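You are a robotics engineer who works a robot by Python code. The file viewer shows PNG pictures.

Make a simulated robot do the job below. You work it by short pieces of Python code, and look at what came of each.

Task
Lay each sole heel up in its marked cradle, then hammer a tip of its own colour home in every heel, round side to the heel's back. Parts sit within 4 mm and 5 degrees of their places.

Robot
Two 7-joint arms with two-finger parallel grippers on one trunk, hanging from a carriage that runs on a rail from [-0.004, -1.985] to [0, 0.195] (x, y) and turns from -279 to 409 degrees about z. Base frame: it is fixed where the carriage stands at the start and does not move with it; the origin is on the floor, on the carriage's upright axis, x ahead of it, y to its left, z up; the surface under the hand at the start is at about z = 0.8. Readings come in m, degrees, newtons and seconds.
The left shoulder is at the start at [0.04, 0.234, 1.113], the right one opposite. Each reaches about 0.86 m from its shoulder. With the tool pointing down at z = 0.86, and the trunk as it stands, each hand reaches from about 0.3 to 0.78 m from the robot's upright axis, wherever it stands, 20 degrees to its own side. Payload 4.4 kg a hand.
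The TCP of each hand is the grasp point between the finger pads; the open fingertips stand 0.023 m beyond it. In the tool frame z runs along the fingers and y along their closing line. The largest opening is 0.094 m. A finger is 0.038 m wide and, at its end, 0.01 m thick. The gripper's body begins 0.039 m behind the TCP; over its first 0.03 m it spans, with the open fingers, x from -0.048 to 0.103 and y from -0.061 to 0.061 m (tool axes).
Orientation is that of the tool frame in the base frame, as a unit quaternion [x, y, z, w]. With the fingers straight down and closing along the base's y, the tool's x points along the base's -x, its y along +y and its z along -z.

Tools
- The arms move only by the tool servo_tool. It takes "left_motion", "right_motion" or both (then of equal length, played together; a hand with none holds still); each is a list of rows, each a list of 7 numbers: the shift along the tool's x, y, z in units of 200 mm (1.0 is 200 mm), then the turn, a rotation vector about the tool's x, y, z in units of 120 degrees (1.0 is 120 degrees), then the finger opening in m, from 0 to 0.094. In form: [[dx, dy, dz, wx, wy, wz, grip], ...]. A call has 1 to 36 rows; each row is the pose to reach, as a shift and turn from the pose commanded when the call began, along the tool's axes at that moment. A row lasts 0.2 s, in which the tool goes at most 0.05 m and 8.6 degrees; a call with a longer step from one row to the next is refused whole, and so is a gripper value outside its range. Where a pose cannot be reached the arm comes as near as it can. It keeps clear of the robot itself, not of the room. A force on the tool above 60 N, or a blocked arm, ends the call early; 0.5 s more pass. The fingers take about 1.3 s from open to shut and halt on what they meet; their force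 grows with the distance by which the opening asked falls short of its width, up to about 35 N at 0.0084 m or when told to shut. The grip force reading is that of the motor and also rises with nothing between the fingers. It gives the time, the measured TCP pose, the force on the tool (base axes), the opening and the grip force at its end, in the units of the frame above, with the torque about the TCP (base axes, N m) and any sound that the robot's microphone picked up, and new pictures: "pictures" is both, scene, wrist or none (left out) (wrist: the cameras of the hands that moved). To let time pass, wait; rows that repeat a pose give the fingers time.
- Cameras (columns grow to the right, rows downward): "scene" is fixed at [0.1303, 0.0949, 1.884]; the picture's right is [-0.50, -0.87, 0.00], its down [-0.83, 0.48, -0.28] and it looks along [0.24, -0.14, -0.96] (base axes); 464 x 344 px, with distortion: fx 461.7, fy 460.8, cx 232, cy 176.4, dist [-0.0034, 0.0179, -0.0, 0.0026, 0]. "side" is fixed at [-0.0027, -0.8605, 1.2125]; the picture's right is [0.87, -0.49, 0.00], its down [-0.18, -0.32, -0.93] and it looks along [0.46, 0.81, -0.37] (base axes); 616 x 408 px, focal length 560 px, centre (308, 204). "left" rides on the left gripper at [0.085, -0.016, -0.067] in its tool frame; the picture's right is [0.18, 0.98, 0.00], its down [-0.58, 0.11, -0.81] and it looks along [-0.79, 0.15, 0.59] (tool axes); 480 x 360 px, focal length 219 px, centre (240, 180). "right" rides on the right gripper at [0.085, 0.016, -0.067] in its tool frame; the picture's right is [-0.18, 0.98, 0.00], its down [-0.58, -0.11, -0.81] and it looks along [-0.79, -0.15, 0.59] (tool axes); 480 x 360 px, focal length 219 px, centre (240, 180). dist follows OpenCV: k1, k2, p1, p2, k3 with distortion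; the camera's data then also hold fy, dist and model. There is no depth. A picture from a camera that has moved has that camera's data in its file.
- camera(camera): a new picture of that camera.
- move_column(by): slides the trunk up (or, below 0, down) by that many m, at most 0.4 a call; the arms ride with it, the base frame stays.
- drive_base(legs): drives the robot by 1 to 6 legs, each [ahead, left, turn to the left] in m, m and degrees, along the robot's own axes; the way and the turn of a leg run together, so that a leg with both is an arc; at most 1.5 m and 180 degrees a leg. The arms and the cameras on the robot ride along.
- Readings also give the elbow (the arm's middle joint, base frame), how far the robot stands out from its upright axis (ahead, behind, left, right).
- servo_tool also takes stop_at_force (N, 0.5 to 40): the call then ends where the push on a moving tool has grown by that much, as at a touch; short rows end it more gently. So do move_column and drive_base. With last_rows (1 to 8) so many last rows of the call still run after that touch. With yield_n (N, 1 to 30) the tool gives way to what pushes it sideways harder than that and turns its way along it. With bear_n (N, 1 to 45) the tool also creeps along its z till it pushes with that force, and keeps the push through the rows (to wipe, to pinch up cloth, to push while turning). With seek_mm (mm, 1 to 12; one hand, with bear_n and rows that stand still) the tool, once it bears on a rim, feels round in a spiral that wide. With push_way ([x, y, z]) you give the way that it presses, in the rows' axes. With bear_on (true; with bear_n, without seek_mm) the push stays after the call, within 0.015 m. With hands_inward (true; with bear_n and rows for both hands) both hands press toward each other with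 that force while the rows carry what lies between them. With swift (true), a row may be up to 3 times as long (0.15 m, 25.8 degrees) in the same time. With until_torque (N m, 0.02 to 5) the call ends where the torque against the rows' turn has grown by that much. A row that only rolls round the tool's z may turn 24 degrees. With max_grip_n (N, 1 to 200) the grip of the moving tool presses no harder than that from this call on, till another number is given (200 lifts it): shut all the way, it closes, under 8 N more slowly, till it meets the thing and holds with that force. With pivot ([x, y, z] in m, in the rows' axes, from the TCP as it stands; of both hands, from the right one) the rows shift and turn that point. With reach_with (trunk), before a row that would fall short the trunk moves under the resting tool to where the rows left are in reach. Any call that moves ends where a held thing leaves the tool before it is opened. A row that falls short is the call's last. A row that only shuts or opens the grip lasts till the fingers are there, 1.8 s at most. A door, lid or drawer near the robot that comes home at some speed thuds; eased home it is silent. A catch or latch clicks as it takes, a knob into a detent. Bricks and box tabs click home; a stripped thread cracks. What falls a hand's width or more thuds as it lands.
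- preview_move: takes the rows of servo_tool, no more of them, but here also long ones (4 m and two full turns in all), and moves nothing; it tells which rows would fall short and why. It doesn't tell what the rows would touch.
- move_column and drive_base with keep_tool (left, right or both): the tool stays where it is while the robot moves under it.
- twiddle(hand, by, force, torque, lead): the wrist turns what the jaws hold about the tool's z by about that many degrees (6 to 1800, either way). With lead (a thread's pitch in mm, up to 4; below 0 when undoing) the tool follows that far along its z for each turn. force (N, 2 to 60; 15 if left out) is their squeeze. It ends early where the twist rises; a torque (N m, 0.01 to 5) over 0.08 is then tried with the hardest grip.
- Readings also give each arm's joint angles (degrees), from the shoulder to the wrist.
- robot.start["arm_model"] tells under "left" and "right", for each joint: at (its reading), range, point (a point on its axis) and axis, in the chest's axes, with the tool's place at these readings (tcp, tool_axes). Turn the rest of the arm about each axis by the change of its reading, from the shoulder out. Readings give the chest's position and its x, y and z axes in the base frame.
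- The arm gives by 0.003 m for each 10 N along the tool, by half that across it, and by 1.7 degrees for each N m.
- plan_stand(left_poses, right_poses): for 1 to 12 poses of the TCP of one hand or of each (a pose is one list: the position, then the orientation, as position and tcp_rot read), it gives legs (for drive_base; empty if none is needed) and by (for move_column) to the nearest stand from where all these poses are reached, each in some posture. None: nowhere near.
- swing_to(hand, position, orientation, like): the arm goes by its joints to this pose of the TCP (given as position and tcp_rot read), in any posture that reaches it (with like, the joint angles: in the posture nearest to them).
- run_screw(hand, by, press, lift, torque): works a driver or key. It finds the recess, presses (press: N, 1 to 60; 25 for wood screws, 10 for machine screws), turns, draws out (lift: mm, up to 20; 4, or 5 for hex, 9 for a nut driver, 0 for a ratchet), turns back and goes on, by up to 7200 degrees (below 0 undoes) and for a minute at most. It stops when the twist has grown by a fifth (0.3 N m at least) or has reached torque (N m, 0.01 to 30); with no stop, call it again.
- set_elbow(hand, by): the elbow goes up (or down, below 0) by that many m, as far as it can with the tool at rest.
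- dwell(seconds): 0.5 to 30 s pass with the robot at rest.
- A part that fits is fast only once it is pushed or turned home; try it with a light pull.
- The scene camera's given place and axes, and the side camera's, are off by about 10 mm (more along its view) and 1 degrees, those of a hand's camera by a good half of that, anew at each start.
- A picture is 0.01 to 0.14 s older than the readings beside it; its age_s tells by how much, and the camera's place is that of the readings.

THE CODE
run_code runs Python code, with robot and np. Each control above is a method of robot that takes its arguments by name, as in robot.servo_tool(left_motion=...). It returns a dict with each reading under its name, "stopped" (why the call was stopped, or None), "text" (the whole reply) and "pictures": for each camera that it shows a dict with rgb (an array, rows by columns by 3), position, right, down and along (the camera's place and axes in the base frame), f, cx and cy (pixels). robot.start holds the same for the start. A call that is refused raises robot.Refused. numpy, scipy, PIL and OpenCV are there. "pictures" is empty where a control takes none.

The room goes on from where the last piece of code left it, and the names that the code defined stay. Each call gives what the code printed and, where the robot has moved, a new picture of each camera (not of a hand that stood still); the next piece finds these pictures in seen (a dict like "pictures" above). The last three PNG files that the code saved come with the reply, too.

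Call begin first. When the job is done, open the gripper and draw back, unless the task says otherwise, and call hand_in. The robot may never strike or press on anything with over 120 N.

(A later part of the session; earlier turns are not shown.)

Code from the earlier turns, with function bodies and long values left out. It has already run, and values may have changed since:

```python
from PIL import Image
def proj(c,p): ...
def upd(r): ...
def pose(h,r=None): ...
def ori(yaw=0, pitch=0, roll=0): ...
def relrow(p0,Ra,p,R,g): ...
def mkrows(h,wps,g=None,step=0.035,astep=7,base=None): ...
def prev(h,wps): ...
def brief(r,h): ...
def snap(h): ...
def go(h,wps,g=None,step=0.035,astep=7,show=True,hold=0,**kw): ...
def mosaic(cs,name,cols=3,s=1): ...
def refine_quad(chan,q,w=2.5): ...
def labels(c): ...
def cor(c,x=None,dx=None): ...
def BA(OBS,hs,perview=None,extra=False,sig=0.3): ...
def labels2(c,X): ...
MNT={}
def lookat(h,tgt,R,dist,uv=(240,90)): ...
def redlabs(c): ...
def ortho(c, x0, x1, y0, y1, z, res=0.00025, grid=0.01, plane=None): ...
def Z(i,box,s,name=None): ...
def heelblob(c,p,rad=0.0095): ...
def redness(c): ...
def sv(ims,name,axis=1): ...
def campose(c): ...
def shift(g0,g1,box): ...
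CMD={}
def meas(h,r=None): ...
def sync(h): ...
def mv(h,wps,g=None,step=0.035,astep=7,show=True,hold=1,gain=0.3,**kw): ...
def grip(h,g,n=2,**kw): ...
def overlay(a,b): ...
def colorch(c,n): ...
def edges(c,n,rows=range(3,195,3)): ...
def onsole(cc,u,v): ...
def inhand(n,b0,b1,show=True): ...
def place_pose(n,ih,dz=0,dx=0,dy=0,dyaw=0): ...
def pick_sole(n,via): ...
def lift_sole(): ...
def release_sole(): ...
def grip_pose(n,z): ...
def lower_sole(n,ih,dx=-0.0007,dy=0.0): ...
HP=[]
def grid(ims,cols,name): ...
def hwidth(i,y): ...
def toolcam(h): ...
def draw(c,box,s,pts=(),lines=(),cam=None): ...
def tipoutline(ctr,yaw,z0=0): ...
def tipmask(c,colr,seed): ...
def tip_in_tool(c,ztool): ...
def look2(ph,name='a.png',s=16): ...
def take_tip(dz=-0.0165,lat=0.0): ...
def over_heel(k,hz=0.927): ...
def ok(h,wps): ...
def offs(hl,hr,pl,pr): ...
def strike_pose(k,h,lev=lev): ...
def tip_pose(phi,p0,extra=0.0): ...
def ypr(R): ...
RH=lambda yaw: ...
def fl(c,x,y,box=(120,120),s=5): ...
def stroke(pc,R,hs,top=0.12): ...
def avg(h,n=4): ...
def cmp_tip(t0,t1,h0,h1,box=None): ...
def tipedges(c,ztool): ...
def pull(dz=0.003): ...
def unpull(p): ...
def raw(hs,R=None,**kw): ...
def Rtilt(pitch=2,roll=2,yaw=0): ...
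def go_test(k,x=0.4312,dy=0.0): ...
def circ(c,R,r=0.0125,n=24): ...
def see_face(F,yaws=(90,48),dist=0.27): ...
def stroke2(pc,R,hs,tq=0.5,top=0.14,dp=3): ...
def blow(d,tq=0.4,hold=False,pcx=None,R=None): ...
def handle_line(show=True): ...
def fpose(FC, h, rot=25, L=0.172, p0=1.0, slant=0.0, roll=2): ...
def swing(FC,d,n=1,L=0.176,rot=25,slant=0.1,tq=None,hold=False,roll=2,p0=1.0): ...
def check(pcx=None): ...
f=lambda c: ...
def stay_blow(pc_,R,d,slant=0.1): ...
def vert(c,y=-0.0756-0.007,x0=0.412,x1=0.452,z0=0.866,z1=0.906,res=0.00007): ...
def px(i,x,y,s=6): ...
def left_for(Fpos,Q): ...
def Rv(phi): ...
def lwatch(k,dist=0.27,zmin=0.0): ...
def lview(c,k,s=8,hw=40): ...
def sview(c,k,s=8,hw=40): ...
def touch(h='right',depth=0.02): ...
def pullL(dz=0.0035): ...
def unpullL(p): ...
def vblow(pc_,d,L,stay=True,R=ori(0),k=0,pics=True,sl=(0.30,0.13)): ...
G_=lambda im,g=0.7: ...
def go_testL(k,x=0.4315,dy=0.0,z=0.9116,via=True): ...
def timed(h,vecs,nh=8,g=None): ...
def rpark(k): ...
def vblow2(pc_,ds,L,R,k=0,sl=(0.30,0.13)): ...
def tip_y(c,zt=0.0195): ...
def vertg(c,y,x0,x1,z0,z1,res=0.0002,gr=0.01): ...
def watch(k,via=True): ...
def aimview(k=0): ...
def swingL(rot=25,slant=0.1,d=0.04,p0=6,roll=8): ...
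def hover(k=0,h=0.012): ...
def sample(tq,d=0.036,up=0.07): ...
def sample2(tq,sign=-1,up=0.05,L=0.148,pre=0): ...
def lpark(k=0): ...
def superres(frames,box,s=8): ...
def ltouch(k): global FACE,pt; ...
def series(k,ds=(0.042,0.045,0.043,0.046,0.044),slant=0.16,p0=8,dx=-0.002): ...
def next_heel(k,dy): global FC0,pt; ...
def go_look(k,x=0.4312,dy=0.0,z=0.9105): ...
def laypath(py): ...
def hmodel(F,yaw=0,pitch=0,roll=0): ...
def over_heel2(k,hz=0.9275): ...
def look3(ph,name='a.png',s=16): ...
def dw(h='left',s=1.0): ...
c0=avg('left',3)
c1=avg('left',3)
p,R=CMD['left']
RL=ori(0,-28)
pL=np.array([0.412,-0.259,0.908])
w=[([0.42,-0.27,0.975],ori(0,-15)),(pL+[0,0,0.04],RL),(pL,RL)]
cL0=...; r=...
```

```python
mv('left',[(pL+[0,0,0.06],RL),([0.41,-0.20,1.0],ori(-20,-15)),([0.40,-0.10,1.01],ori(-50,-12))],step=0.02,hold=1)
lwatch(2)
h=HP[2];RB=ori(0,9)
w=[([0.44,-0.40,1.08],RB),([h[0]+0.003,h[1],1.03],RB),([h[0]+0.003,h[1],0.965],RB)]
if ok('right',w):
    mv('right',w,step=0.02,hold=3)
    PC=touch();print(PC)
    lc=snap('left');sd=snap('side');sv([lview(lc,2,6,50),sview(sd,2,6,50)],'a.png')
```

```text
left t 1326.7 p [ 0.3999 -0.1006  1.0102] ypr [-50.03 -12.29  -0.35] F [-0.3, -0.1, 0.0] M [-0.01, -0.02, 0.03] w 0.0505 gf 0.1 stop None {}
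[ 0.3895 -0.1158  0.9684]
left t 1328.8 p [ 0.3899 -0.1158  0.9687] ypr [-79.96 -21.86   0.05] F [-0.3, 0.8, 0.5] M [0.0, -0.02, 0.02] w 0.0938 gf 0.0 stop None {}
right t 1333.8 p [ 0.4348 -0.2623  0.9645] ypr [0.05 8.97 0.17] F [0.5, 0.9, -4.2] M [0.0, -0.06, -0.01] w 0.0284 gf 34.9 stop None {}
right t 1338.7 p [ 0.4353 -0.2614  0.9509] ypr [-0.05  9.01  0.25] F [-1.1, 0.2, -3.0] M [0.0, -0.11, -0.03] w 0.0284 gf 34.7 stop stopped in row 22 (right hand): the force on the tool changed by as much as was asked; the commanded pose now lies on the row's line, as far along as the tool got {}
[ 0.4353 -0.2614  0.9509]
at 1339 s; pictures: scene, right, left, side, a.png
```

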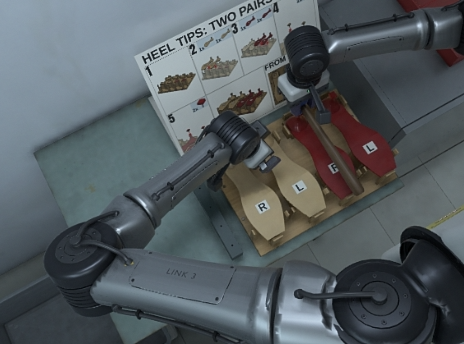

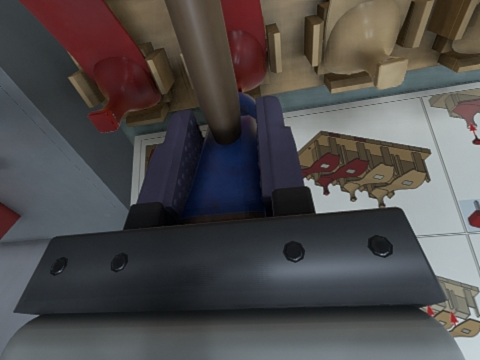

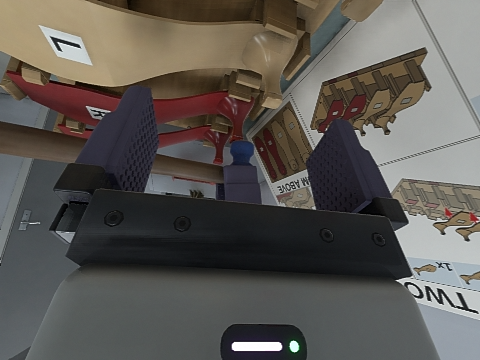

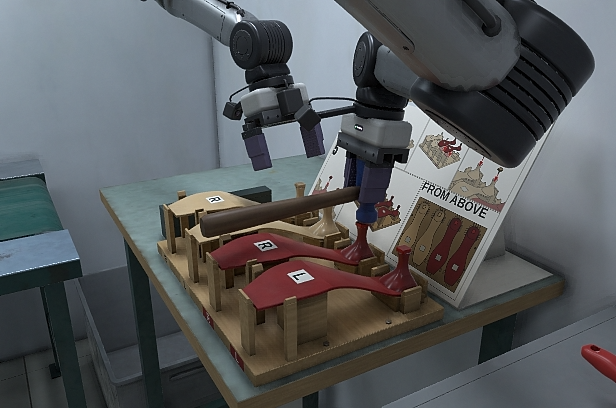

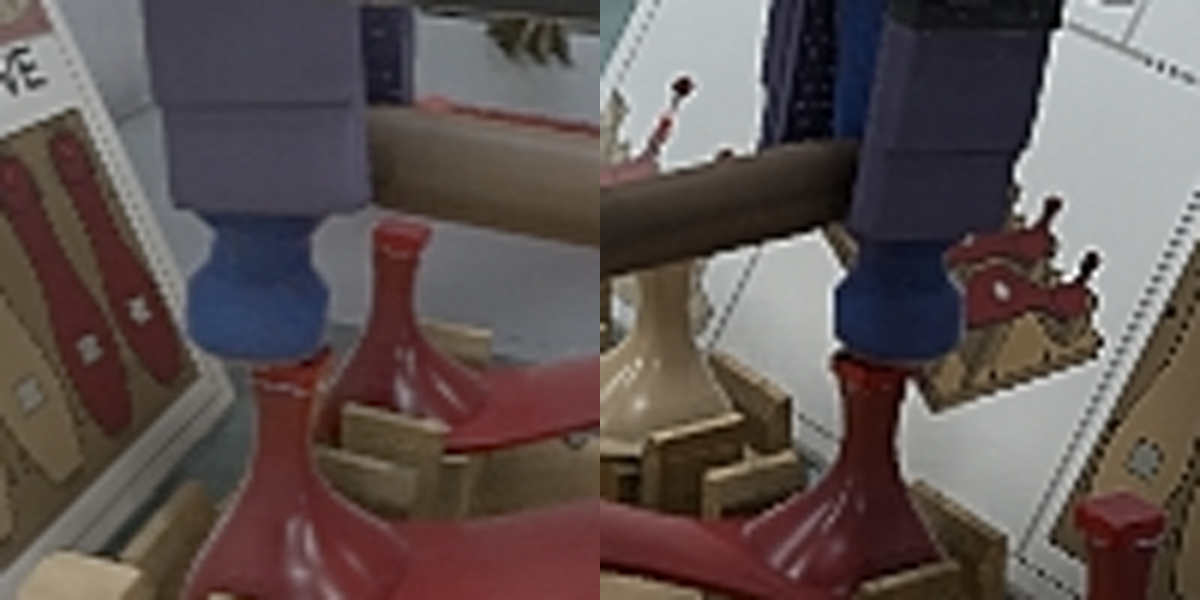

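```python
mv('right',[(PC+[0,0,0.008],RB),([0.4303,-0.2622,0.959],RB)],step=0.005,hold=3)
PC=touch();print(PC)
PC=PC+[0,0,0.0003]
r=vblow(PC,0.020,0.040,k=2,R=RB)
```

```text
right t 1340.2 p [ 0.4294 -0.2641  0.959 ] ypr [-0.04  9.17 -0.26] F [-1.1, 0.1, -4.5] M [0.01, -0.09, 0.02] w 0.0284 gf 35.1 stop None {}
right t 1343.1 p [ 0.4297 -0.2629  0.9507] ypr [ 0.02  9.24 -0.17] F [-0.2, 0.8, -2.5] M [-0.02, 0.04, -0.01] w 0.0284 gf 34.9 stop stopped in row 12 (right hand): the force on the tool changed by as much as was asked; the commanded pose now lies on the row's line, as far along as the tool got {}
[ 0.4297 -0.2629  0.9507]
right t 1344.8 p [ 0.4301 -0.2644  0.9503] ypr [0.07 8.49 0.58] F [-0.8, -1.6, 36.6] M [-0.11, 0.03, -0.01] w 0.0284 gf 35.3 stop None
at 1346 s; pictures: scene, right, side, a.png
```

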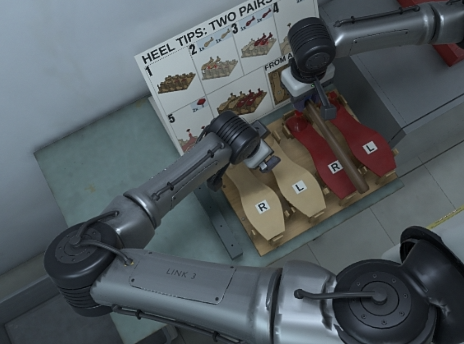

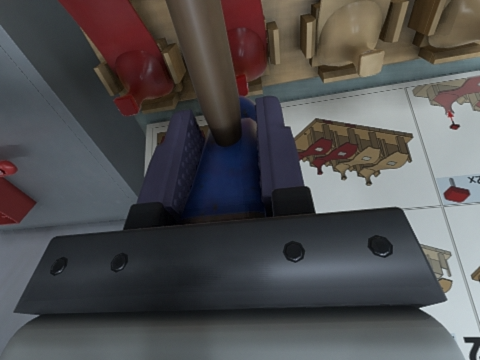

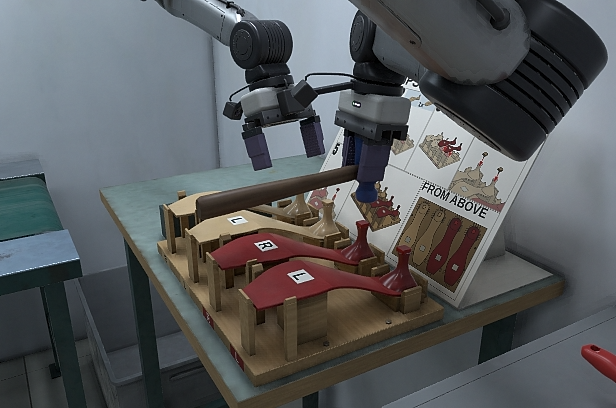

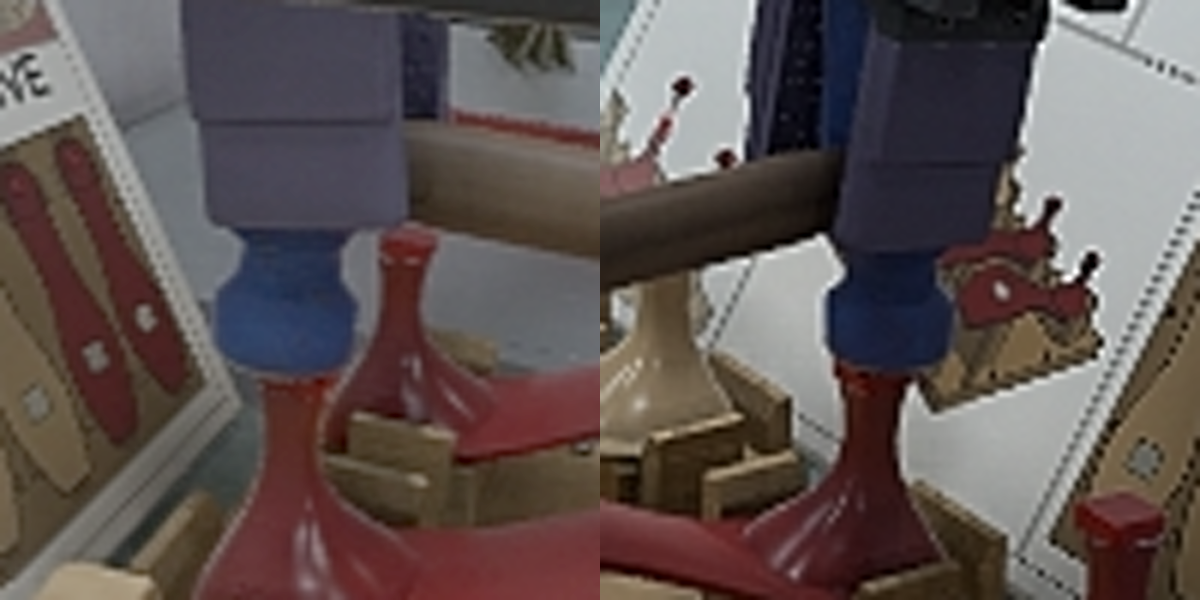

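```python
def lowlook(k):
    pL=np.array([0.412,HP[k][1]+0.0029,0.908])
    p,R=CMD['left']
    w=[([0.40,p[1],1.0],ori(-45,-15)),([0.41,pL[1]+0.03,0.99],ori(-10,-20)),(pL+[0,0,0.04],RL),(pL,RL)]
    if not ok('left',w): return
    mv('left',w[:3],g=0.05,step=0.02,hold=2)
    r=mv('left',w[3:],step=0.003,stop_at_force=3,hold=3)
    return avg('left',4)
def lowcrop(c,k,s=12):
    u,v=np.round(proj(cor(c),HP[k])).astype(int)
    return G_(Z(c,(u-26,v-30,u+26,v+22),s),0.6)[::-1,::-1].copy()
def rpark2():
    p,R=CMD['right']
    w=[([p[0],p[1],1.05],R),([0.45,-0.56,1.10],R)]
    if ok('right',w): mv('right',w,step=0.025,hold=1)
rpark2()
cL1=lowlook(2)
sv([lowcrop(cL0,2),lowcrop(cL1,2)],'a.png')
```

```text
right t 1349.9 p [ 0.4495 -0.5603  1.1004] ypr [-0.01  8.63  0.08] F [0.7, 1.5, -4.6] M [0.01, -0.05, 0.02] w 0.0287 gf 35.0 stop None {}
left t 1353.4 p [ 0.4113 -0.2591  0.9486] ypr [ -0.04 -28.16  -0.24] F [-0.6, -0.6, -0.4] M [0.01, 0.03, -0.01] w 0.0496 gf 0.0 stop None {}
left t 1357.1 p [ 0.4119 -0.2576  0.9084] ypr [ -0.13 -27.99  -0.25] F [0.0, 0.1, 0.1] M [-0.01, 0.0, 0.03] w 0.0496 gf 0.0 stop None {}
at 1357 s; pictures: scene, right, left, side, a.png
```

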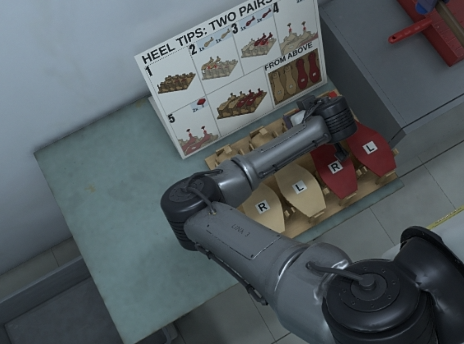

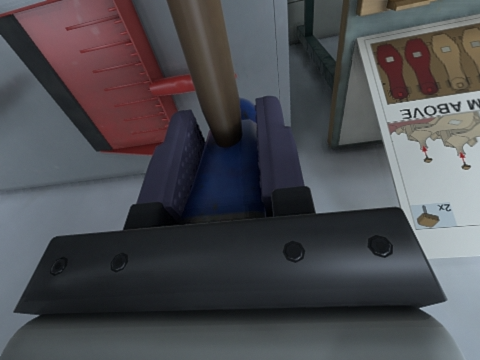

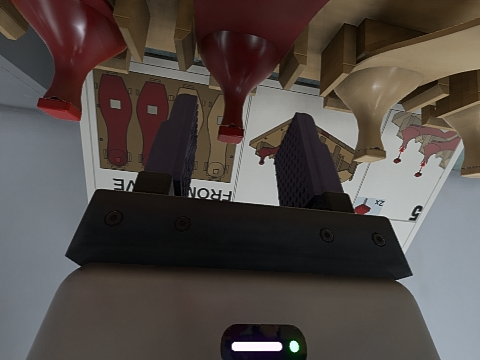

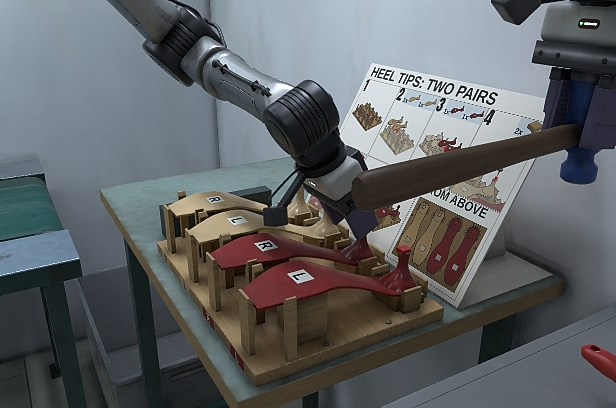

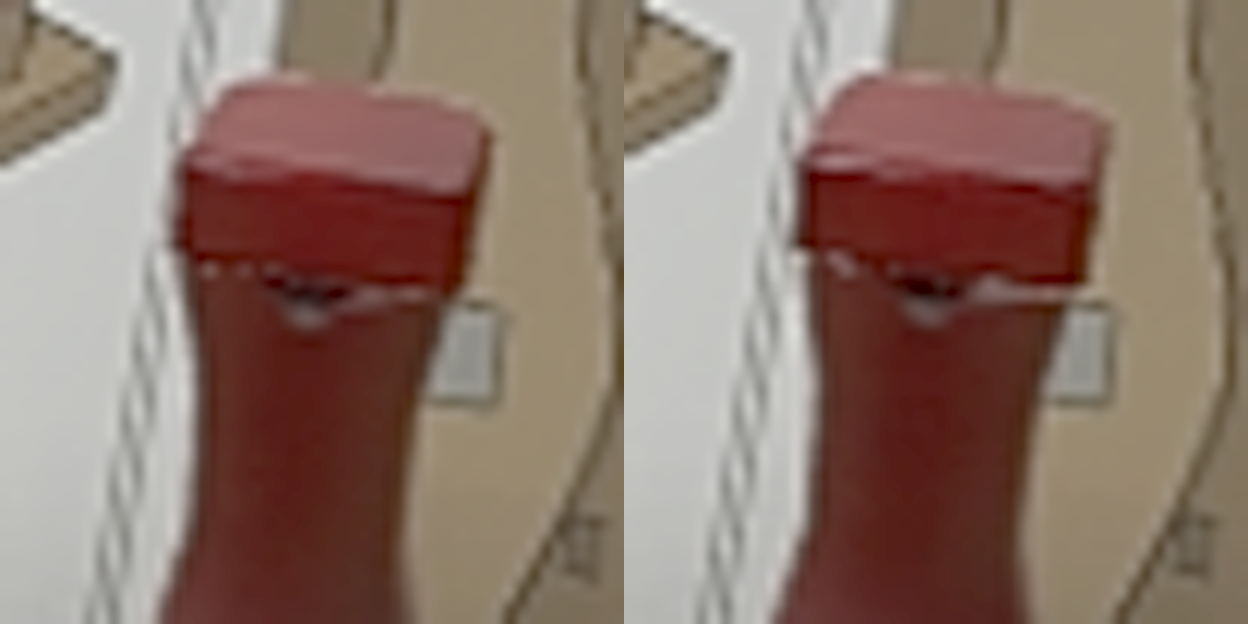

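```python
mv('left',[(pL+[0,0,0.05],RL),([0.425,-0.262,0.975],ori(0))],step=0.02,hold=1)
```

```text
left t 1358.8 p [ 0.4255 -0.2619  0.9751] ypr [0.13 0.16 0.04] F [0.0, -0.2, 0.6] M [0.01, 0.02, 0.01] w 0.0496 gf 0.1 stop None {}
at 1359 s; pictures: scene, left, side
```

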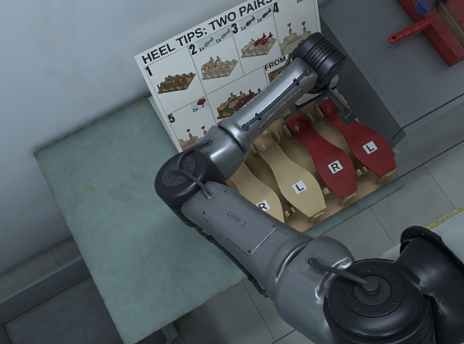

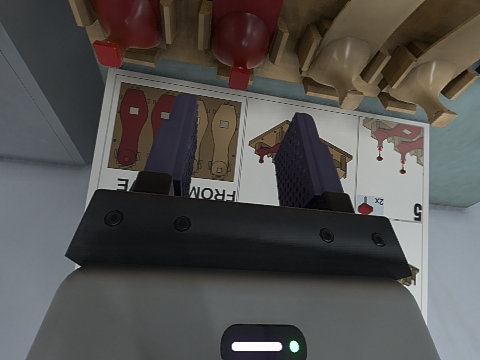

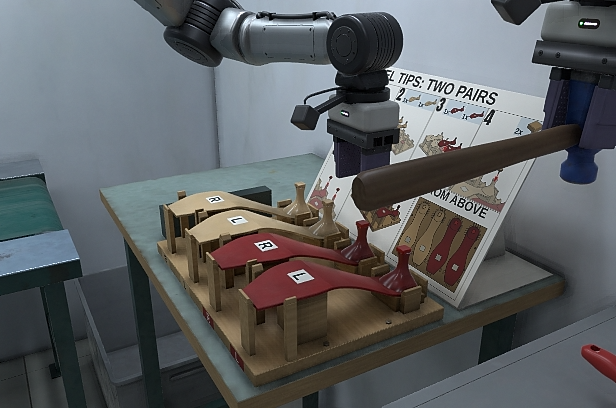

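```python
c=go_testL(2,x=0.4315,dy=-0.0010,z=0.9100,via=False);print(tip_in_tool(c,0.0202))
Image.fromarray(tipedges(c,0.0202)).save('c.png')
```

```text
left t 1360.7 p [ 0.4316 -0.263   0.9296] ypr [0.12 0.01 0.03] F [0.8, -0.6, 0.1] M [-0.01, -0.02, 0.03] w 0.0258 gf 0.0 stop None {}
left t 1363.5 p [ 0.4315 -0.2636  0.9099] ypr [0.1  0.07 0.11] F [0.2, -1.0, -0.3] M [0.02, 0.02, 0.01] w 0.0258 gf 0.2 stop None {}
{'xfar': np.float64(-0.027302086915064902), 'y': np.float64(-0.0035223947579517117), 'w': np.float64(0.014745370837876675), 'ang': np.float64(-3.8272186697652537)}
at 1364 s; pictures: scene, left, side, c.png
```

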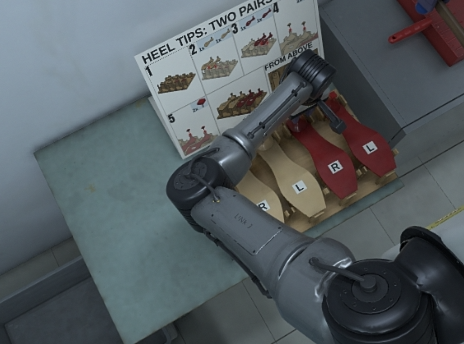

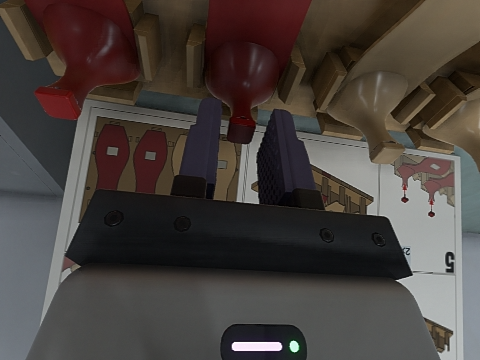

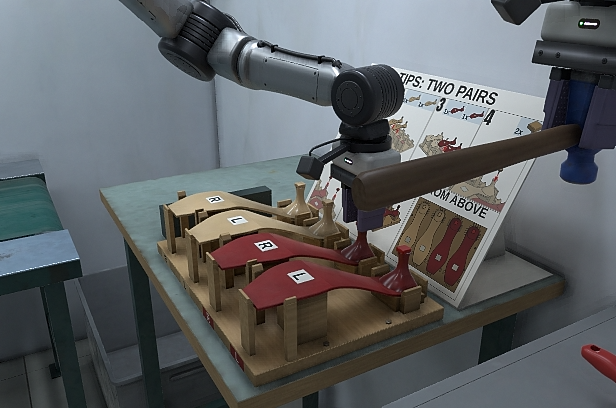

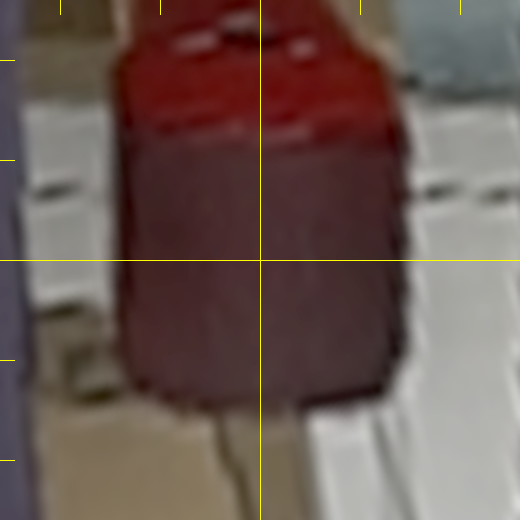

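```python
p,R=CMD['left'];mv('left',[(p+[0,-0.0007,0],R)],hold=2,gain=0)
pp=pullL()
```

```text
left t 1364.2 p [ 0.4321 -0.2653  0.91  ] ypr [0.13 0.04 0.12] F [0.5, -0.2, -0.8] M [0.01, -0.01, -0.02] w 0.0258 gf 0.1 stop None {}
left t 1365.8 p [ 0.4319 -0.2649  0.9106] ypr [ 0.11 -0.    0.11] F [-0.2, -0.4, -0.2] M [0.01, -0.01, 0.01] w 0.0147 gf 8.7 stop None
left t 1368.0 p [ 0.4312 -0.2636  0.9136] ypr [0.08 0.14 0.06] F [-0.4, -0.1, -0.5] M [0.0, -0.01, -0.01] w 0.0147 gf 9.0 stop None {}
at 1368 s; pictures: scene, left, side, a.png, b.png
```

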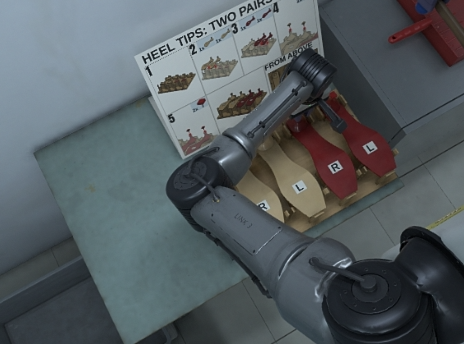

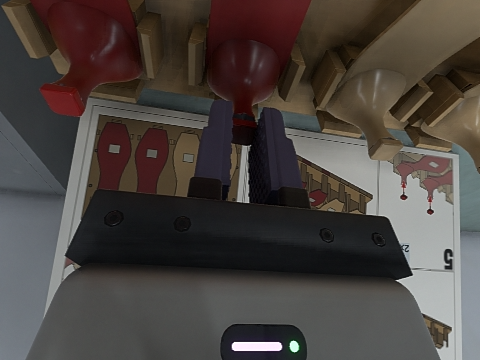

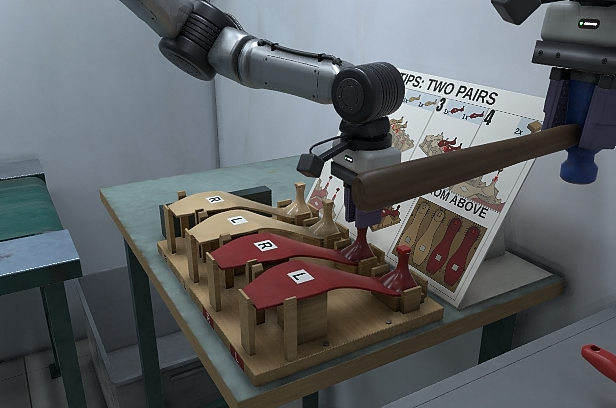

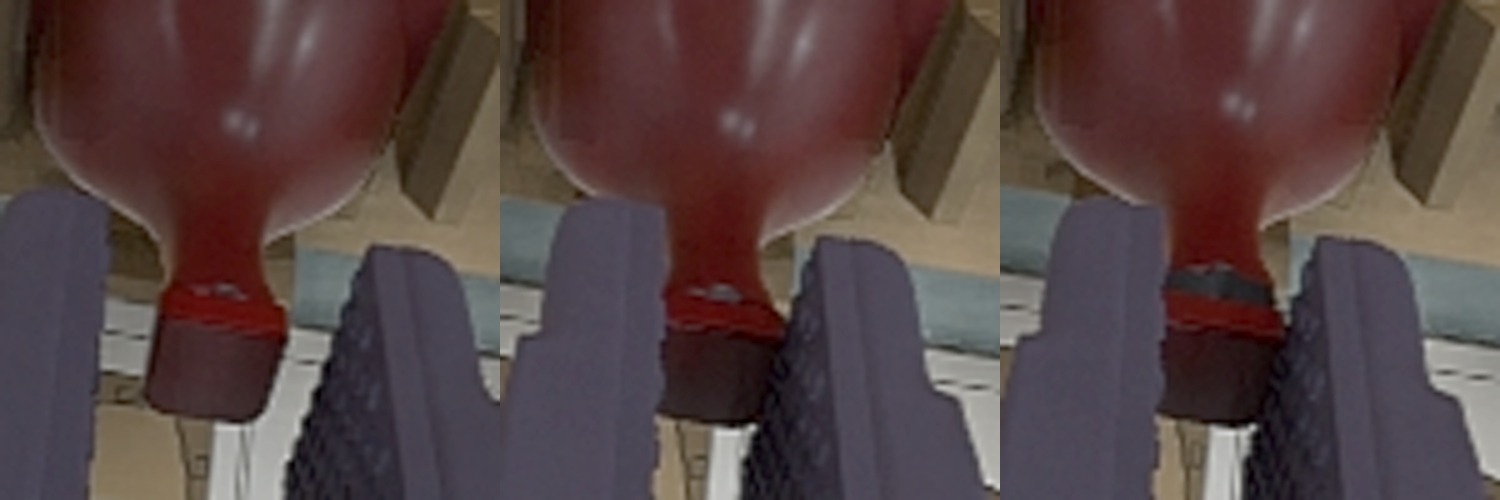

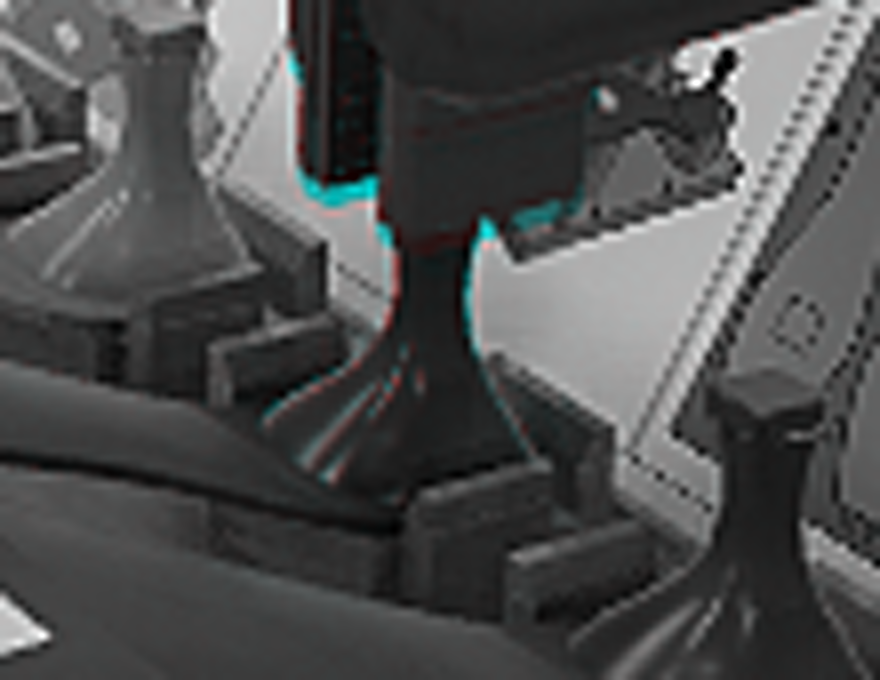

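```python
a=unpullL(pp)
p,R=CMD['left'];mv('left',[([0.41,-0.20,1.0],ori(-20,-10)),([0.40,-0.10,1.01],ori(-50,-12))],step=0.02,hold=1)
lwatch(2)
def rover(k,R,dx=-0.0015,dy=0.0):
    h=HP[k];p,_=CMD['right']
    w=[([p[0],p[1],max(p[2],1.0)],R),([h[0]+dx,h[1]+dy,1.01],R),([h[0]+dx,h[1]+dy,0.961],R)]
    if not ok('right',w): return
    mv('right',w,step=0.025,hold=3)
    pc=touch();print(pc)
    lc=snap('left');sd=snap('side');sv([lview(lc,k,6,50),sview(sd,k,6,50)],'b.png')
    return pc
RB=ori(0,10)
mv('right',[([0.44,-0.40,1.08],RB)],step=0.025,hold=1)
PC=rover(2,RB,dx=-0.002,dy=0.0005)
if PC is not None and abs(PC[2]-0.95)<0.003:
    r=vblow(PC+[0,0,0.0003],0.026,0.038,k=2,R=RB)
```

```text
left t 1370.2 p [ 0.4311 -0.2648  0.9095] ypr [0.04 0.12 0.04] F [0.4, 0.8, 0.0] M [0.01, -0.01, -0.01] w 0.0147 gf 8.6 stop None {}
left t 1371.2 p [ 0.4319 -0.2648  0.9119] ypr [ 0.11 -0.    0.11] F [0.7, -0.6, 0.1] M [-0.03, 0.01, 0.02] w 0.0265 gf 0.1 stop None
left t 1373.4 p [ 0.4312 -0.2645  0.9696] ypr [0.08 0.05 0.14] F [-0.8, 0.6, 0.8] M [0.03, 0.0, 0.02] w 0.0265 gf 0.1 stop None {}
left t 1376.0 p [ 0.4    -0.1006  1.0112] ypr [-49.95 -12.     0.21] F [0.3, -0.8, 0.6] M [0.02, 0.01, 0.01] w 0.0265 gf 0.0 stop None {}
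[ 0.3895 -0.1158  0.9684]
left t 1377.8 p [ 0.391  -0.1147  0.9684] ypr [-80.06 -21.78   0.29] F [-0.7, -0.8, 0.5] M [-0.03, -0.01, 0.01] w 0.0941 gf 0.0 stop None {}
right t 1379.9 p [ 0.4397 -0.4006  1.0802] ypr [-0.07  9.7  -0.01] F [-0.4, 0.3, -5.6] M [0.03, -0.07, -0.02] w 0.0283 gf 34.7 stop None {}
right t 1382.7 p [ 0.4284 -0.2615  0.9607] ypr [-0.05  9.69 -0.04] F [-0.9, 0.3, -4.7] M [0.0, -0.07, 0.01] w 0.0283 gf 34.7 stop None {}
right t 1386.4 p [ 0.4294 -0.2607  0.9506] ypr [0.   9.59 0.03] F [0.5, -0.9, -3.2] M [0.0, -0.07, 0.02] w 0.0288 gf 34.4 stop stopped in row 16 (right hand): the force on the tool changed by as much as was asked; the commanded pose now lies on the row's line, as far along as the tool got {}
[ 0.4294 -0.2607  0.9506]
right t 1388.2 p [ 0.4304 -0.2609  0.9504] ypr [0.1  9.52 0.24] F [-2.4, -1.9, 52.3] M [-0.13, -0.01, -0.03] w 0.0283 gf 35.1 stop None
at 1390 s; pictures: scene, right, left, side, b.png, a.png
```

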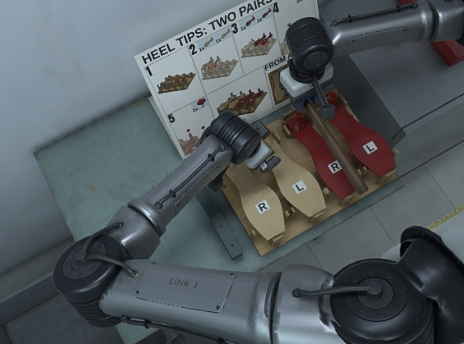

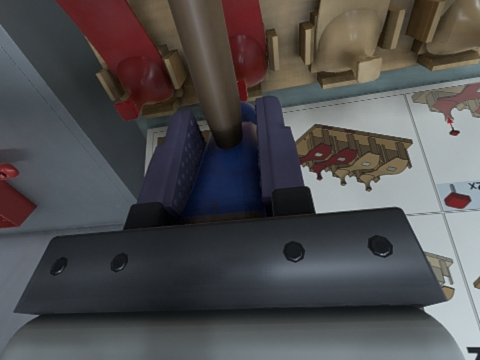

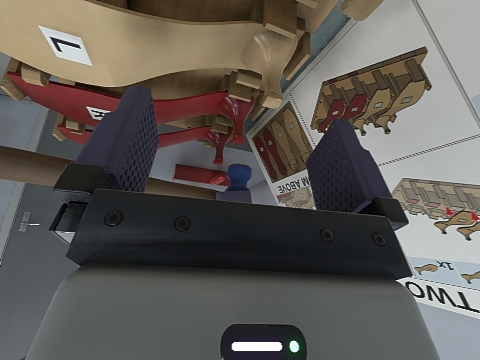

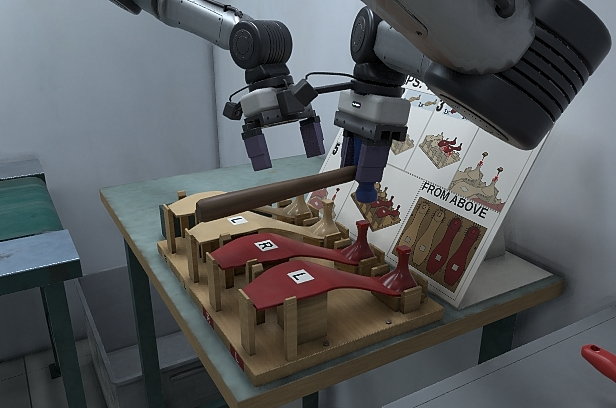

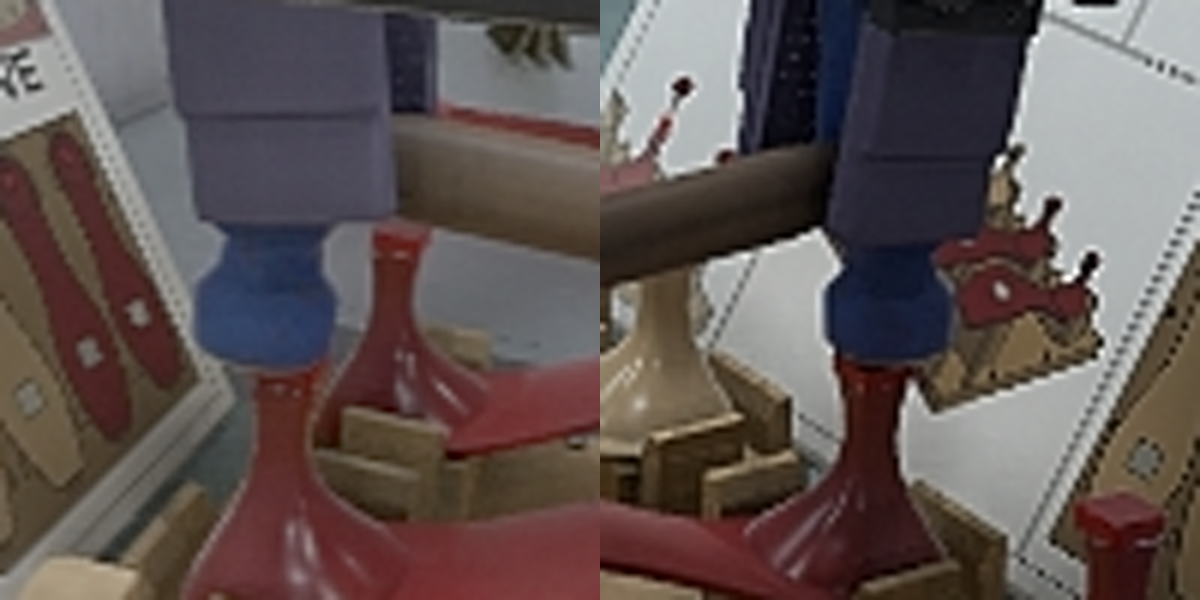

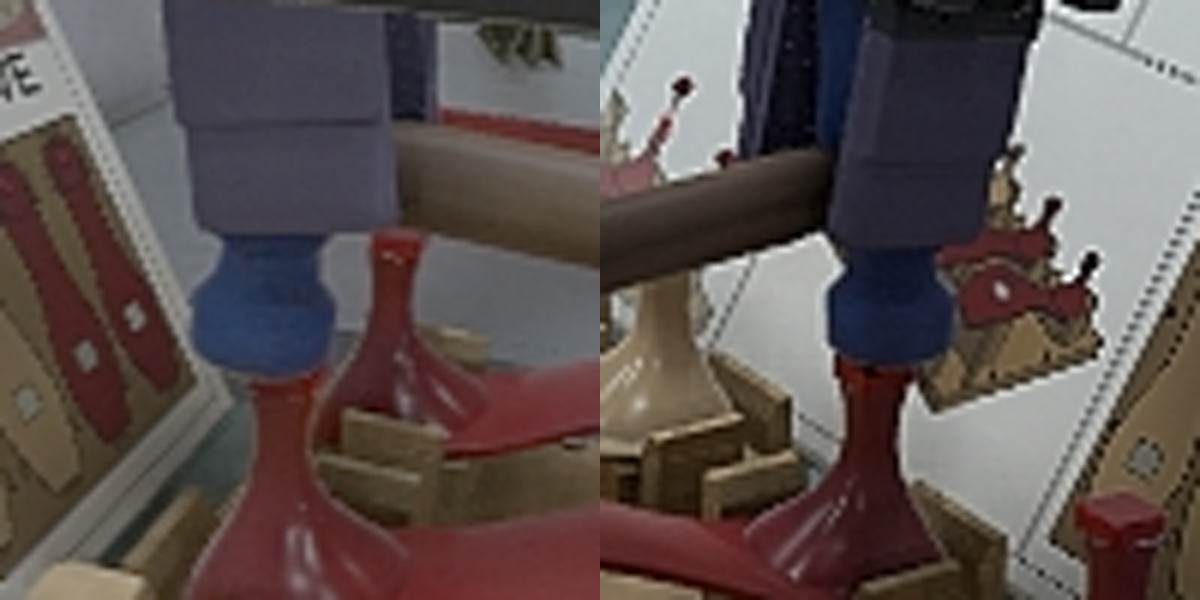

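```python
RB=ori(0,12)
PC=rover(3,RB,dx=-0.003,dy=0.0)
if PC is not None and abs(PC[2]-0.95)<0.003:
    r=vblow(PC+[0,0,0.0003],0.025,0.038,k=3,R=RB)
```

```text
right t 1391.6 p [ 0.4286 -0.3573  0.9605] ypr [ 0.02 12.39 -0.05] F [0.9, 0.3, -4.6] M [-0.02, -0.04, 0.03] w 0.0283 gf 35.2 stop None {}
right t 1395.4 p [ 0.4279 -0.3567  0.9503] ypr [-0.04 12.34 -0.15] F [1.0, 0.1, -2.5] M [-0.03, -0.06, 0.01] w 0.0283 gf 34.8 stop stopped in row 16 (right hand): the force on the tool changed by as much as was asked; the commanded pose now lies on the row's line, as far along as the tool got {}
[ 0.4279 -0.3567  0.9503]
right t 1396.8 p [ 0.4292 -0.3569  0.9497] ypr [ 0.08 11.48  0.35] F [-3.7, 0.2, 52.5] M [-0.09, 0.05, 0.03] w 0.0283 gf 34.8 stop None
at 1398 s; pictures: scene, right, side, b.png, a.png
```

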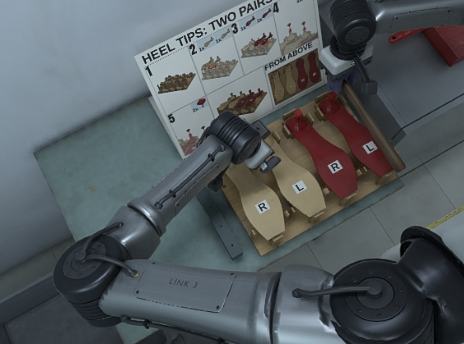

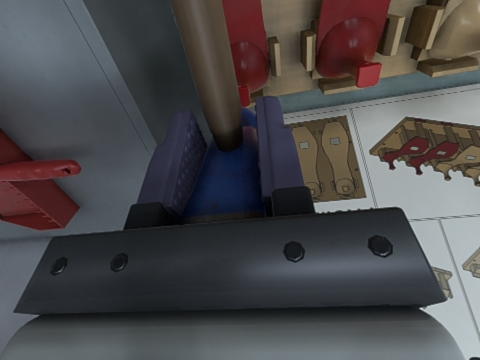

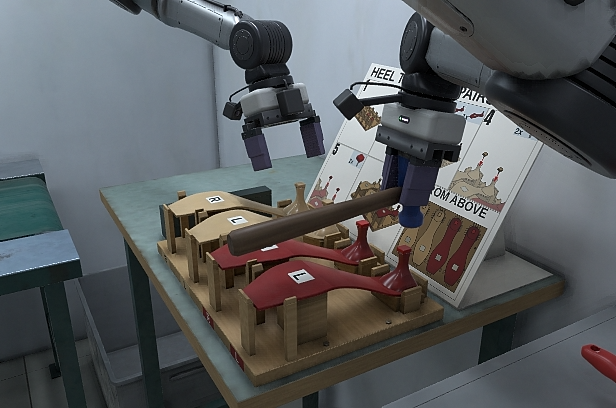

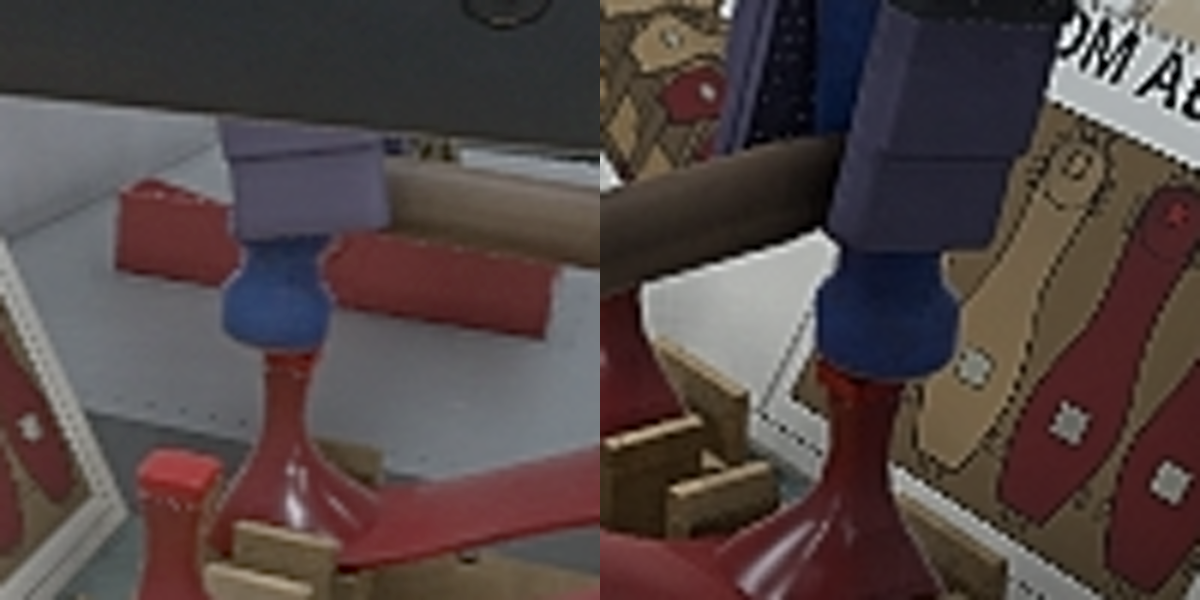

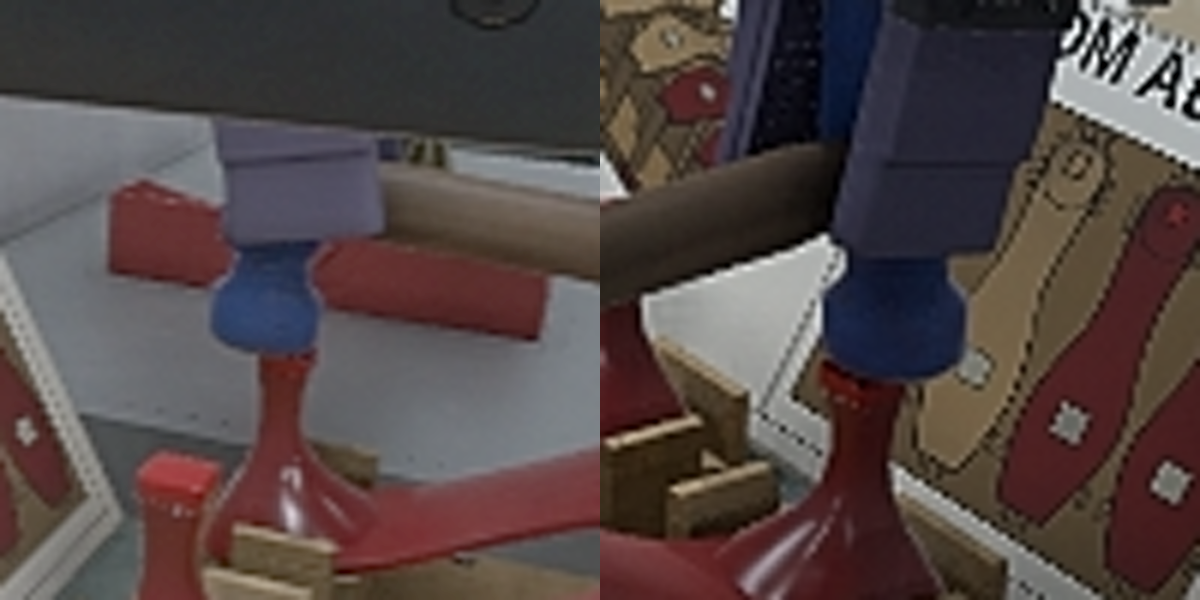

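```python
p,R=CMD['left'];mv('left',[([p[0],p[1],1.0],R),([p[0],0.05,1.0],R)],step=0.025,hold=1)
v=lookat('left',HP[0]+[0,0,0.03],ori(-80,-22),0.27,(235,165));mv('left',[v],step=0.02,hold=2)
RB=ori(0,15)
PC=rover(1,RB,dx=-0.0055,dy=0.0)
```

```text
left t 1400.5 p [0.3896 0.0506 1.0008] ypr [-79.95 -21.78   0.33] F [-0.2, 0.5, 0.1] M [0.01, 0.02, 0.01] w 0.0941 gf 0.0 stop None {}
left t 1401.4 p [0.3891 0.0704 0.9695] ypr [-79.96 -21.82   0.3 ] F [-0.1, -0.1, 1.1] M [0.0, -0.04, -0.02] w 0.0941 gf 0.1 stop None {}
right t 1404.2 p [ 0.4253 -0.1681  0.9607] ypr [-0.11 14.96 -0.05] F [1.6, 0.1, -4.7] M [-0.01, -0.04, -0.03] w 0.0283 gf 34.8 stop None {}
right t 1408.2 p [ 0.4251 -0.1681  0.9499] ypr [-0.12 14.87 -0.03] F [0.5, 0.1, -2.6] M [0.03, -0.06, -0.02] w 0.0283 gf 34.8 stop stopped in row 17 (right hand): the force on the tool changed by as much as was asked; the commanded pose now lies on the row's line, as far along as the tool got {}
[ 0.4251 -0.1681  0.9499]
at 1408 s; pictures: scene, right, left, side, b.png
```

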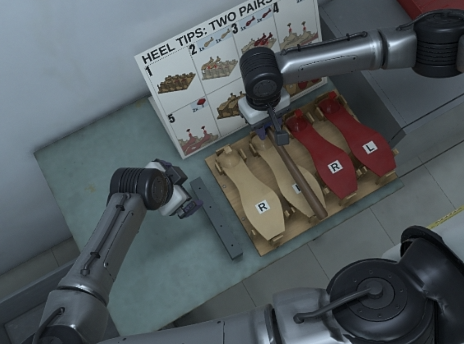

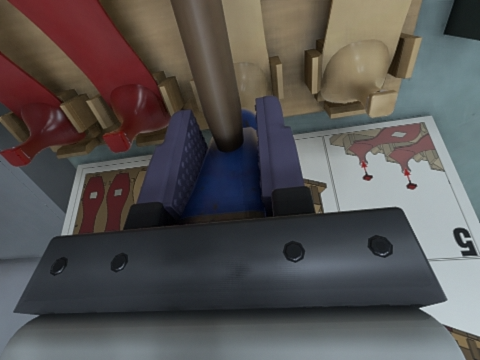

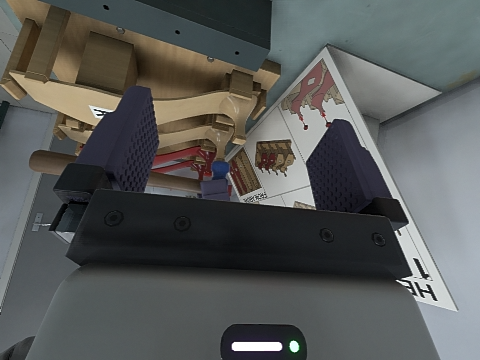

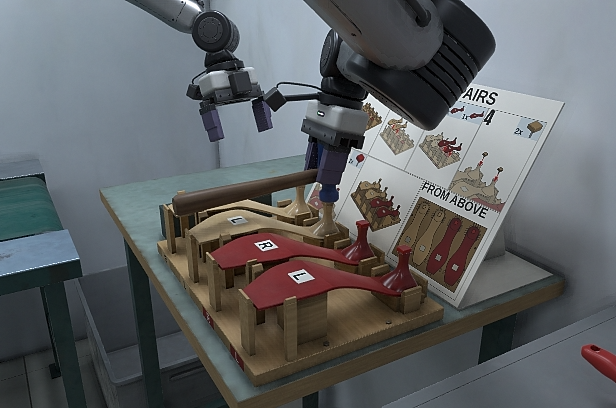

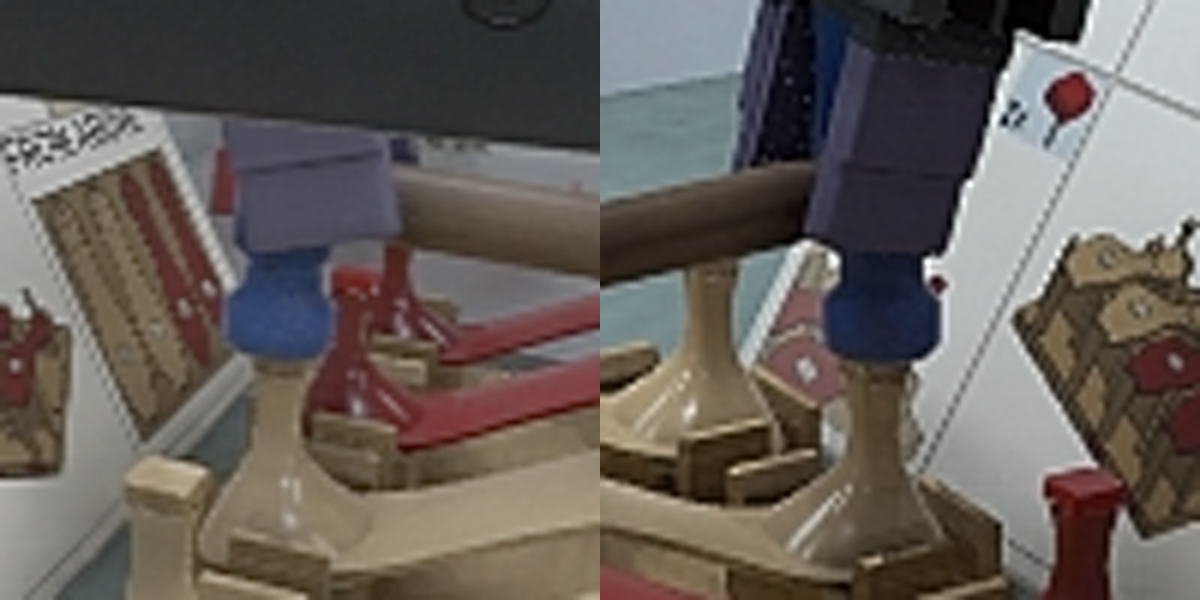

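```python
r=vblow(PC+[0,0,0.0003],0.025,0.038,k=1,R=RB)
RB=ori(0,17)
PC=rover(0,RB,dx=-0.0065,dy=0.0)
```

```text
right t 1409.8 p [ 0.4257 -0.1678  0.9502] ypr [-0.   15.29  0.  ] F [0.4, -0.4, -3.2] M [0.0, -0.08, 0.0] w 0.0283 gf 35.4 stop stopped in row 2 (right hand): the force on the tool passed its limit at 116 N (the readings are from after the stop); the commanded pose is now the measured one
['stops so far: 1, the hardest at 116 N', 'stopped in row 2 (right hand): the force on the tool passed its limit at 116 N (the readings are from after the stop); the commanded pose is now the measured one']
right t 1413.1 p [ 0.4234 -0.0763  0.9601] ypr [-0.   16.95  0.04] F [0.1, 0.0, -4.8] M [0.03, -0.01, 0.0] w 0.0285 gf 35.3 stop None {}
right t 1416.5 p [ 0.4233 -0.077   0.9488] ypr [-0.03 16.9   0.01] F [0.5, 0.0, -3.0] M [0.0, -0.03, -0.01] w 0.0285 gf 35.7 stop stopped in row 14 (right hand): the force on the tool changed by as much as was asked; the commanded pose now lies on the row's line, as far along as the tool got {}
[ 0.4233 -0.077   0.9488]
at 1416 s; hardest force stop 116 N; pictures: scene, right, side, a.png, b.png
```

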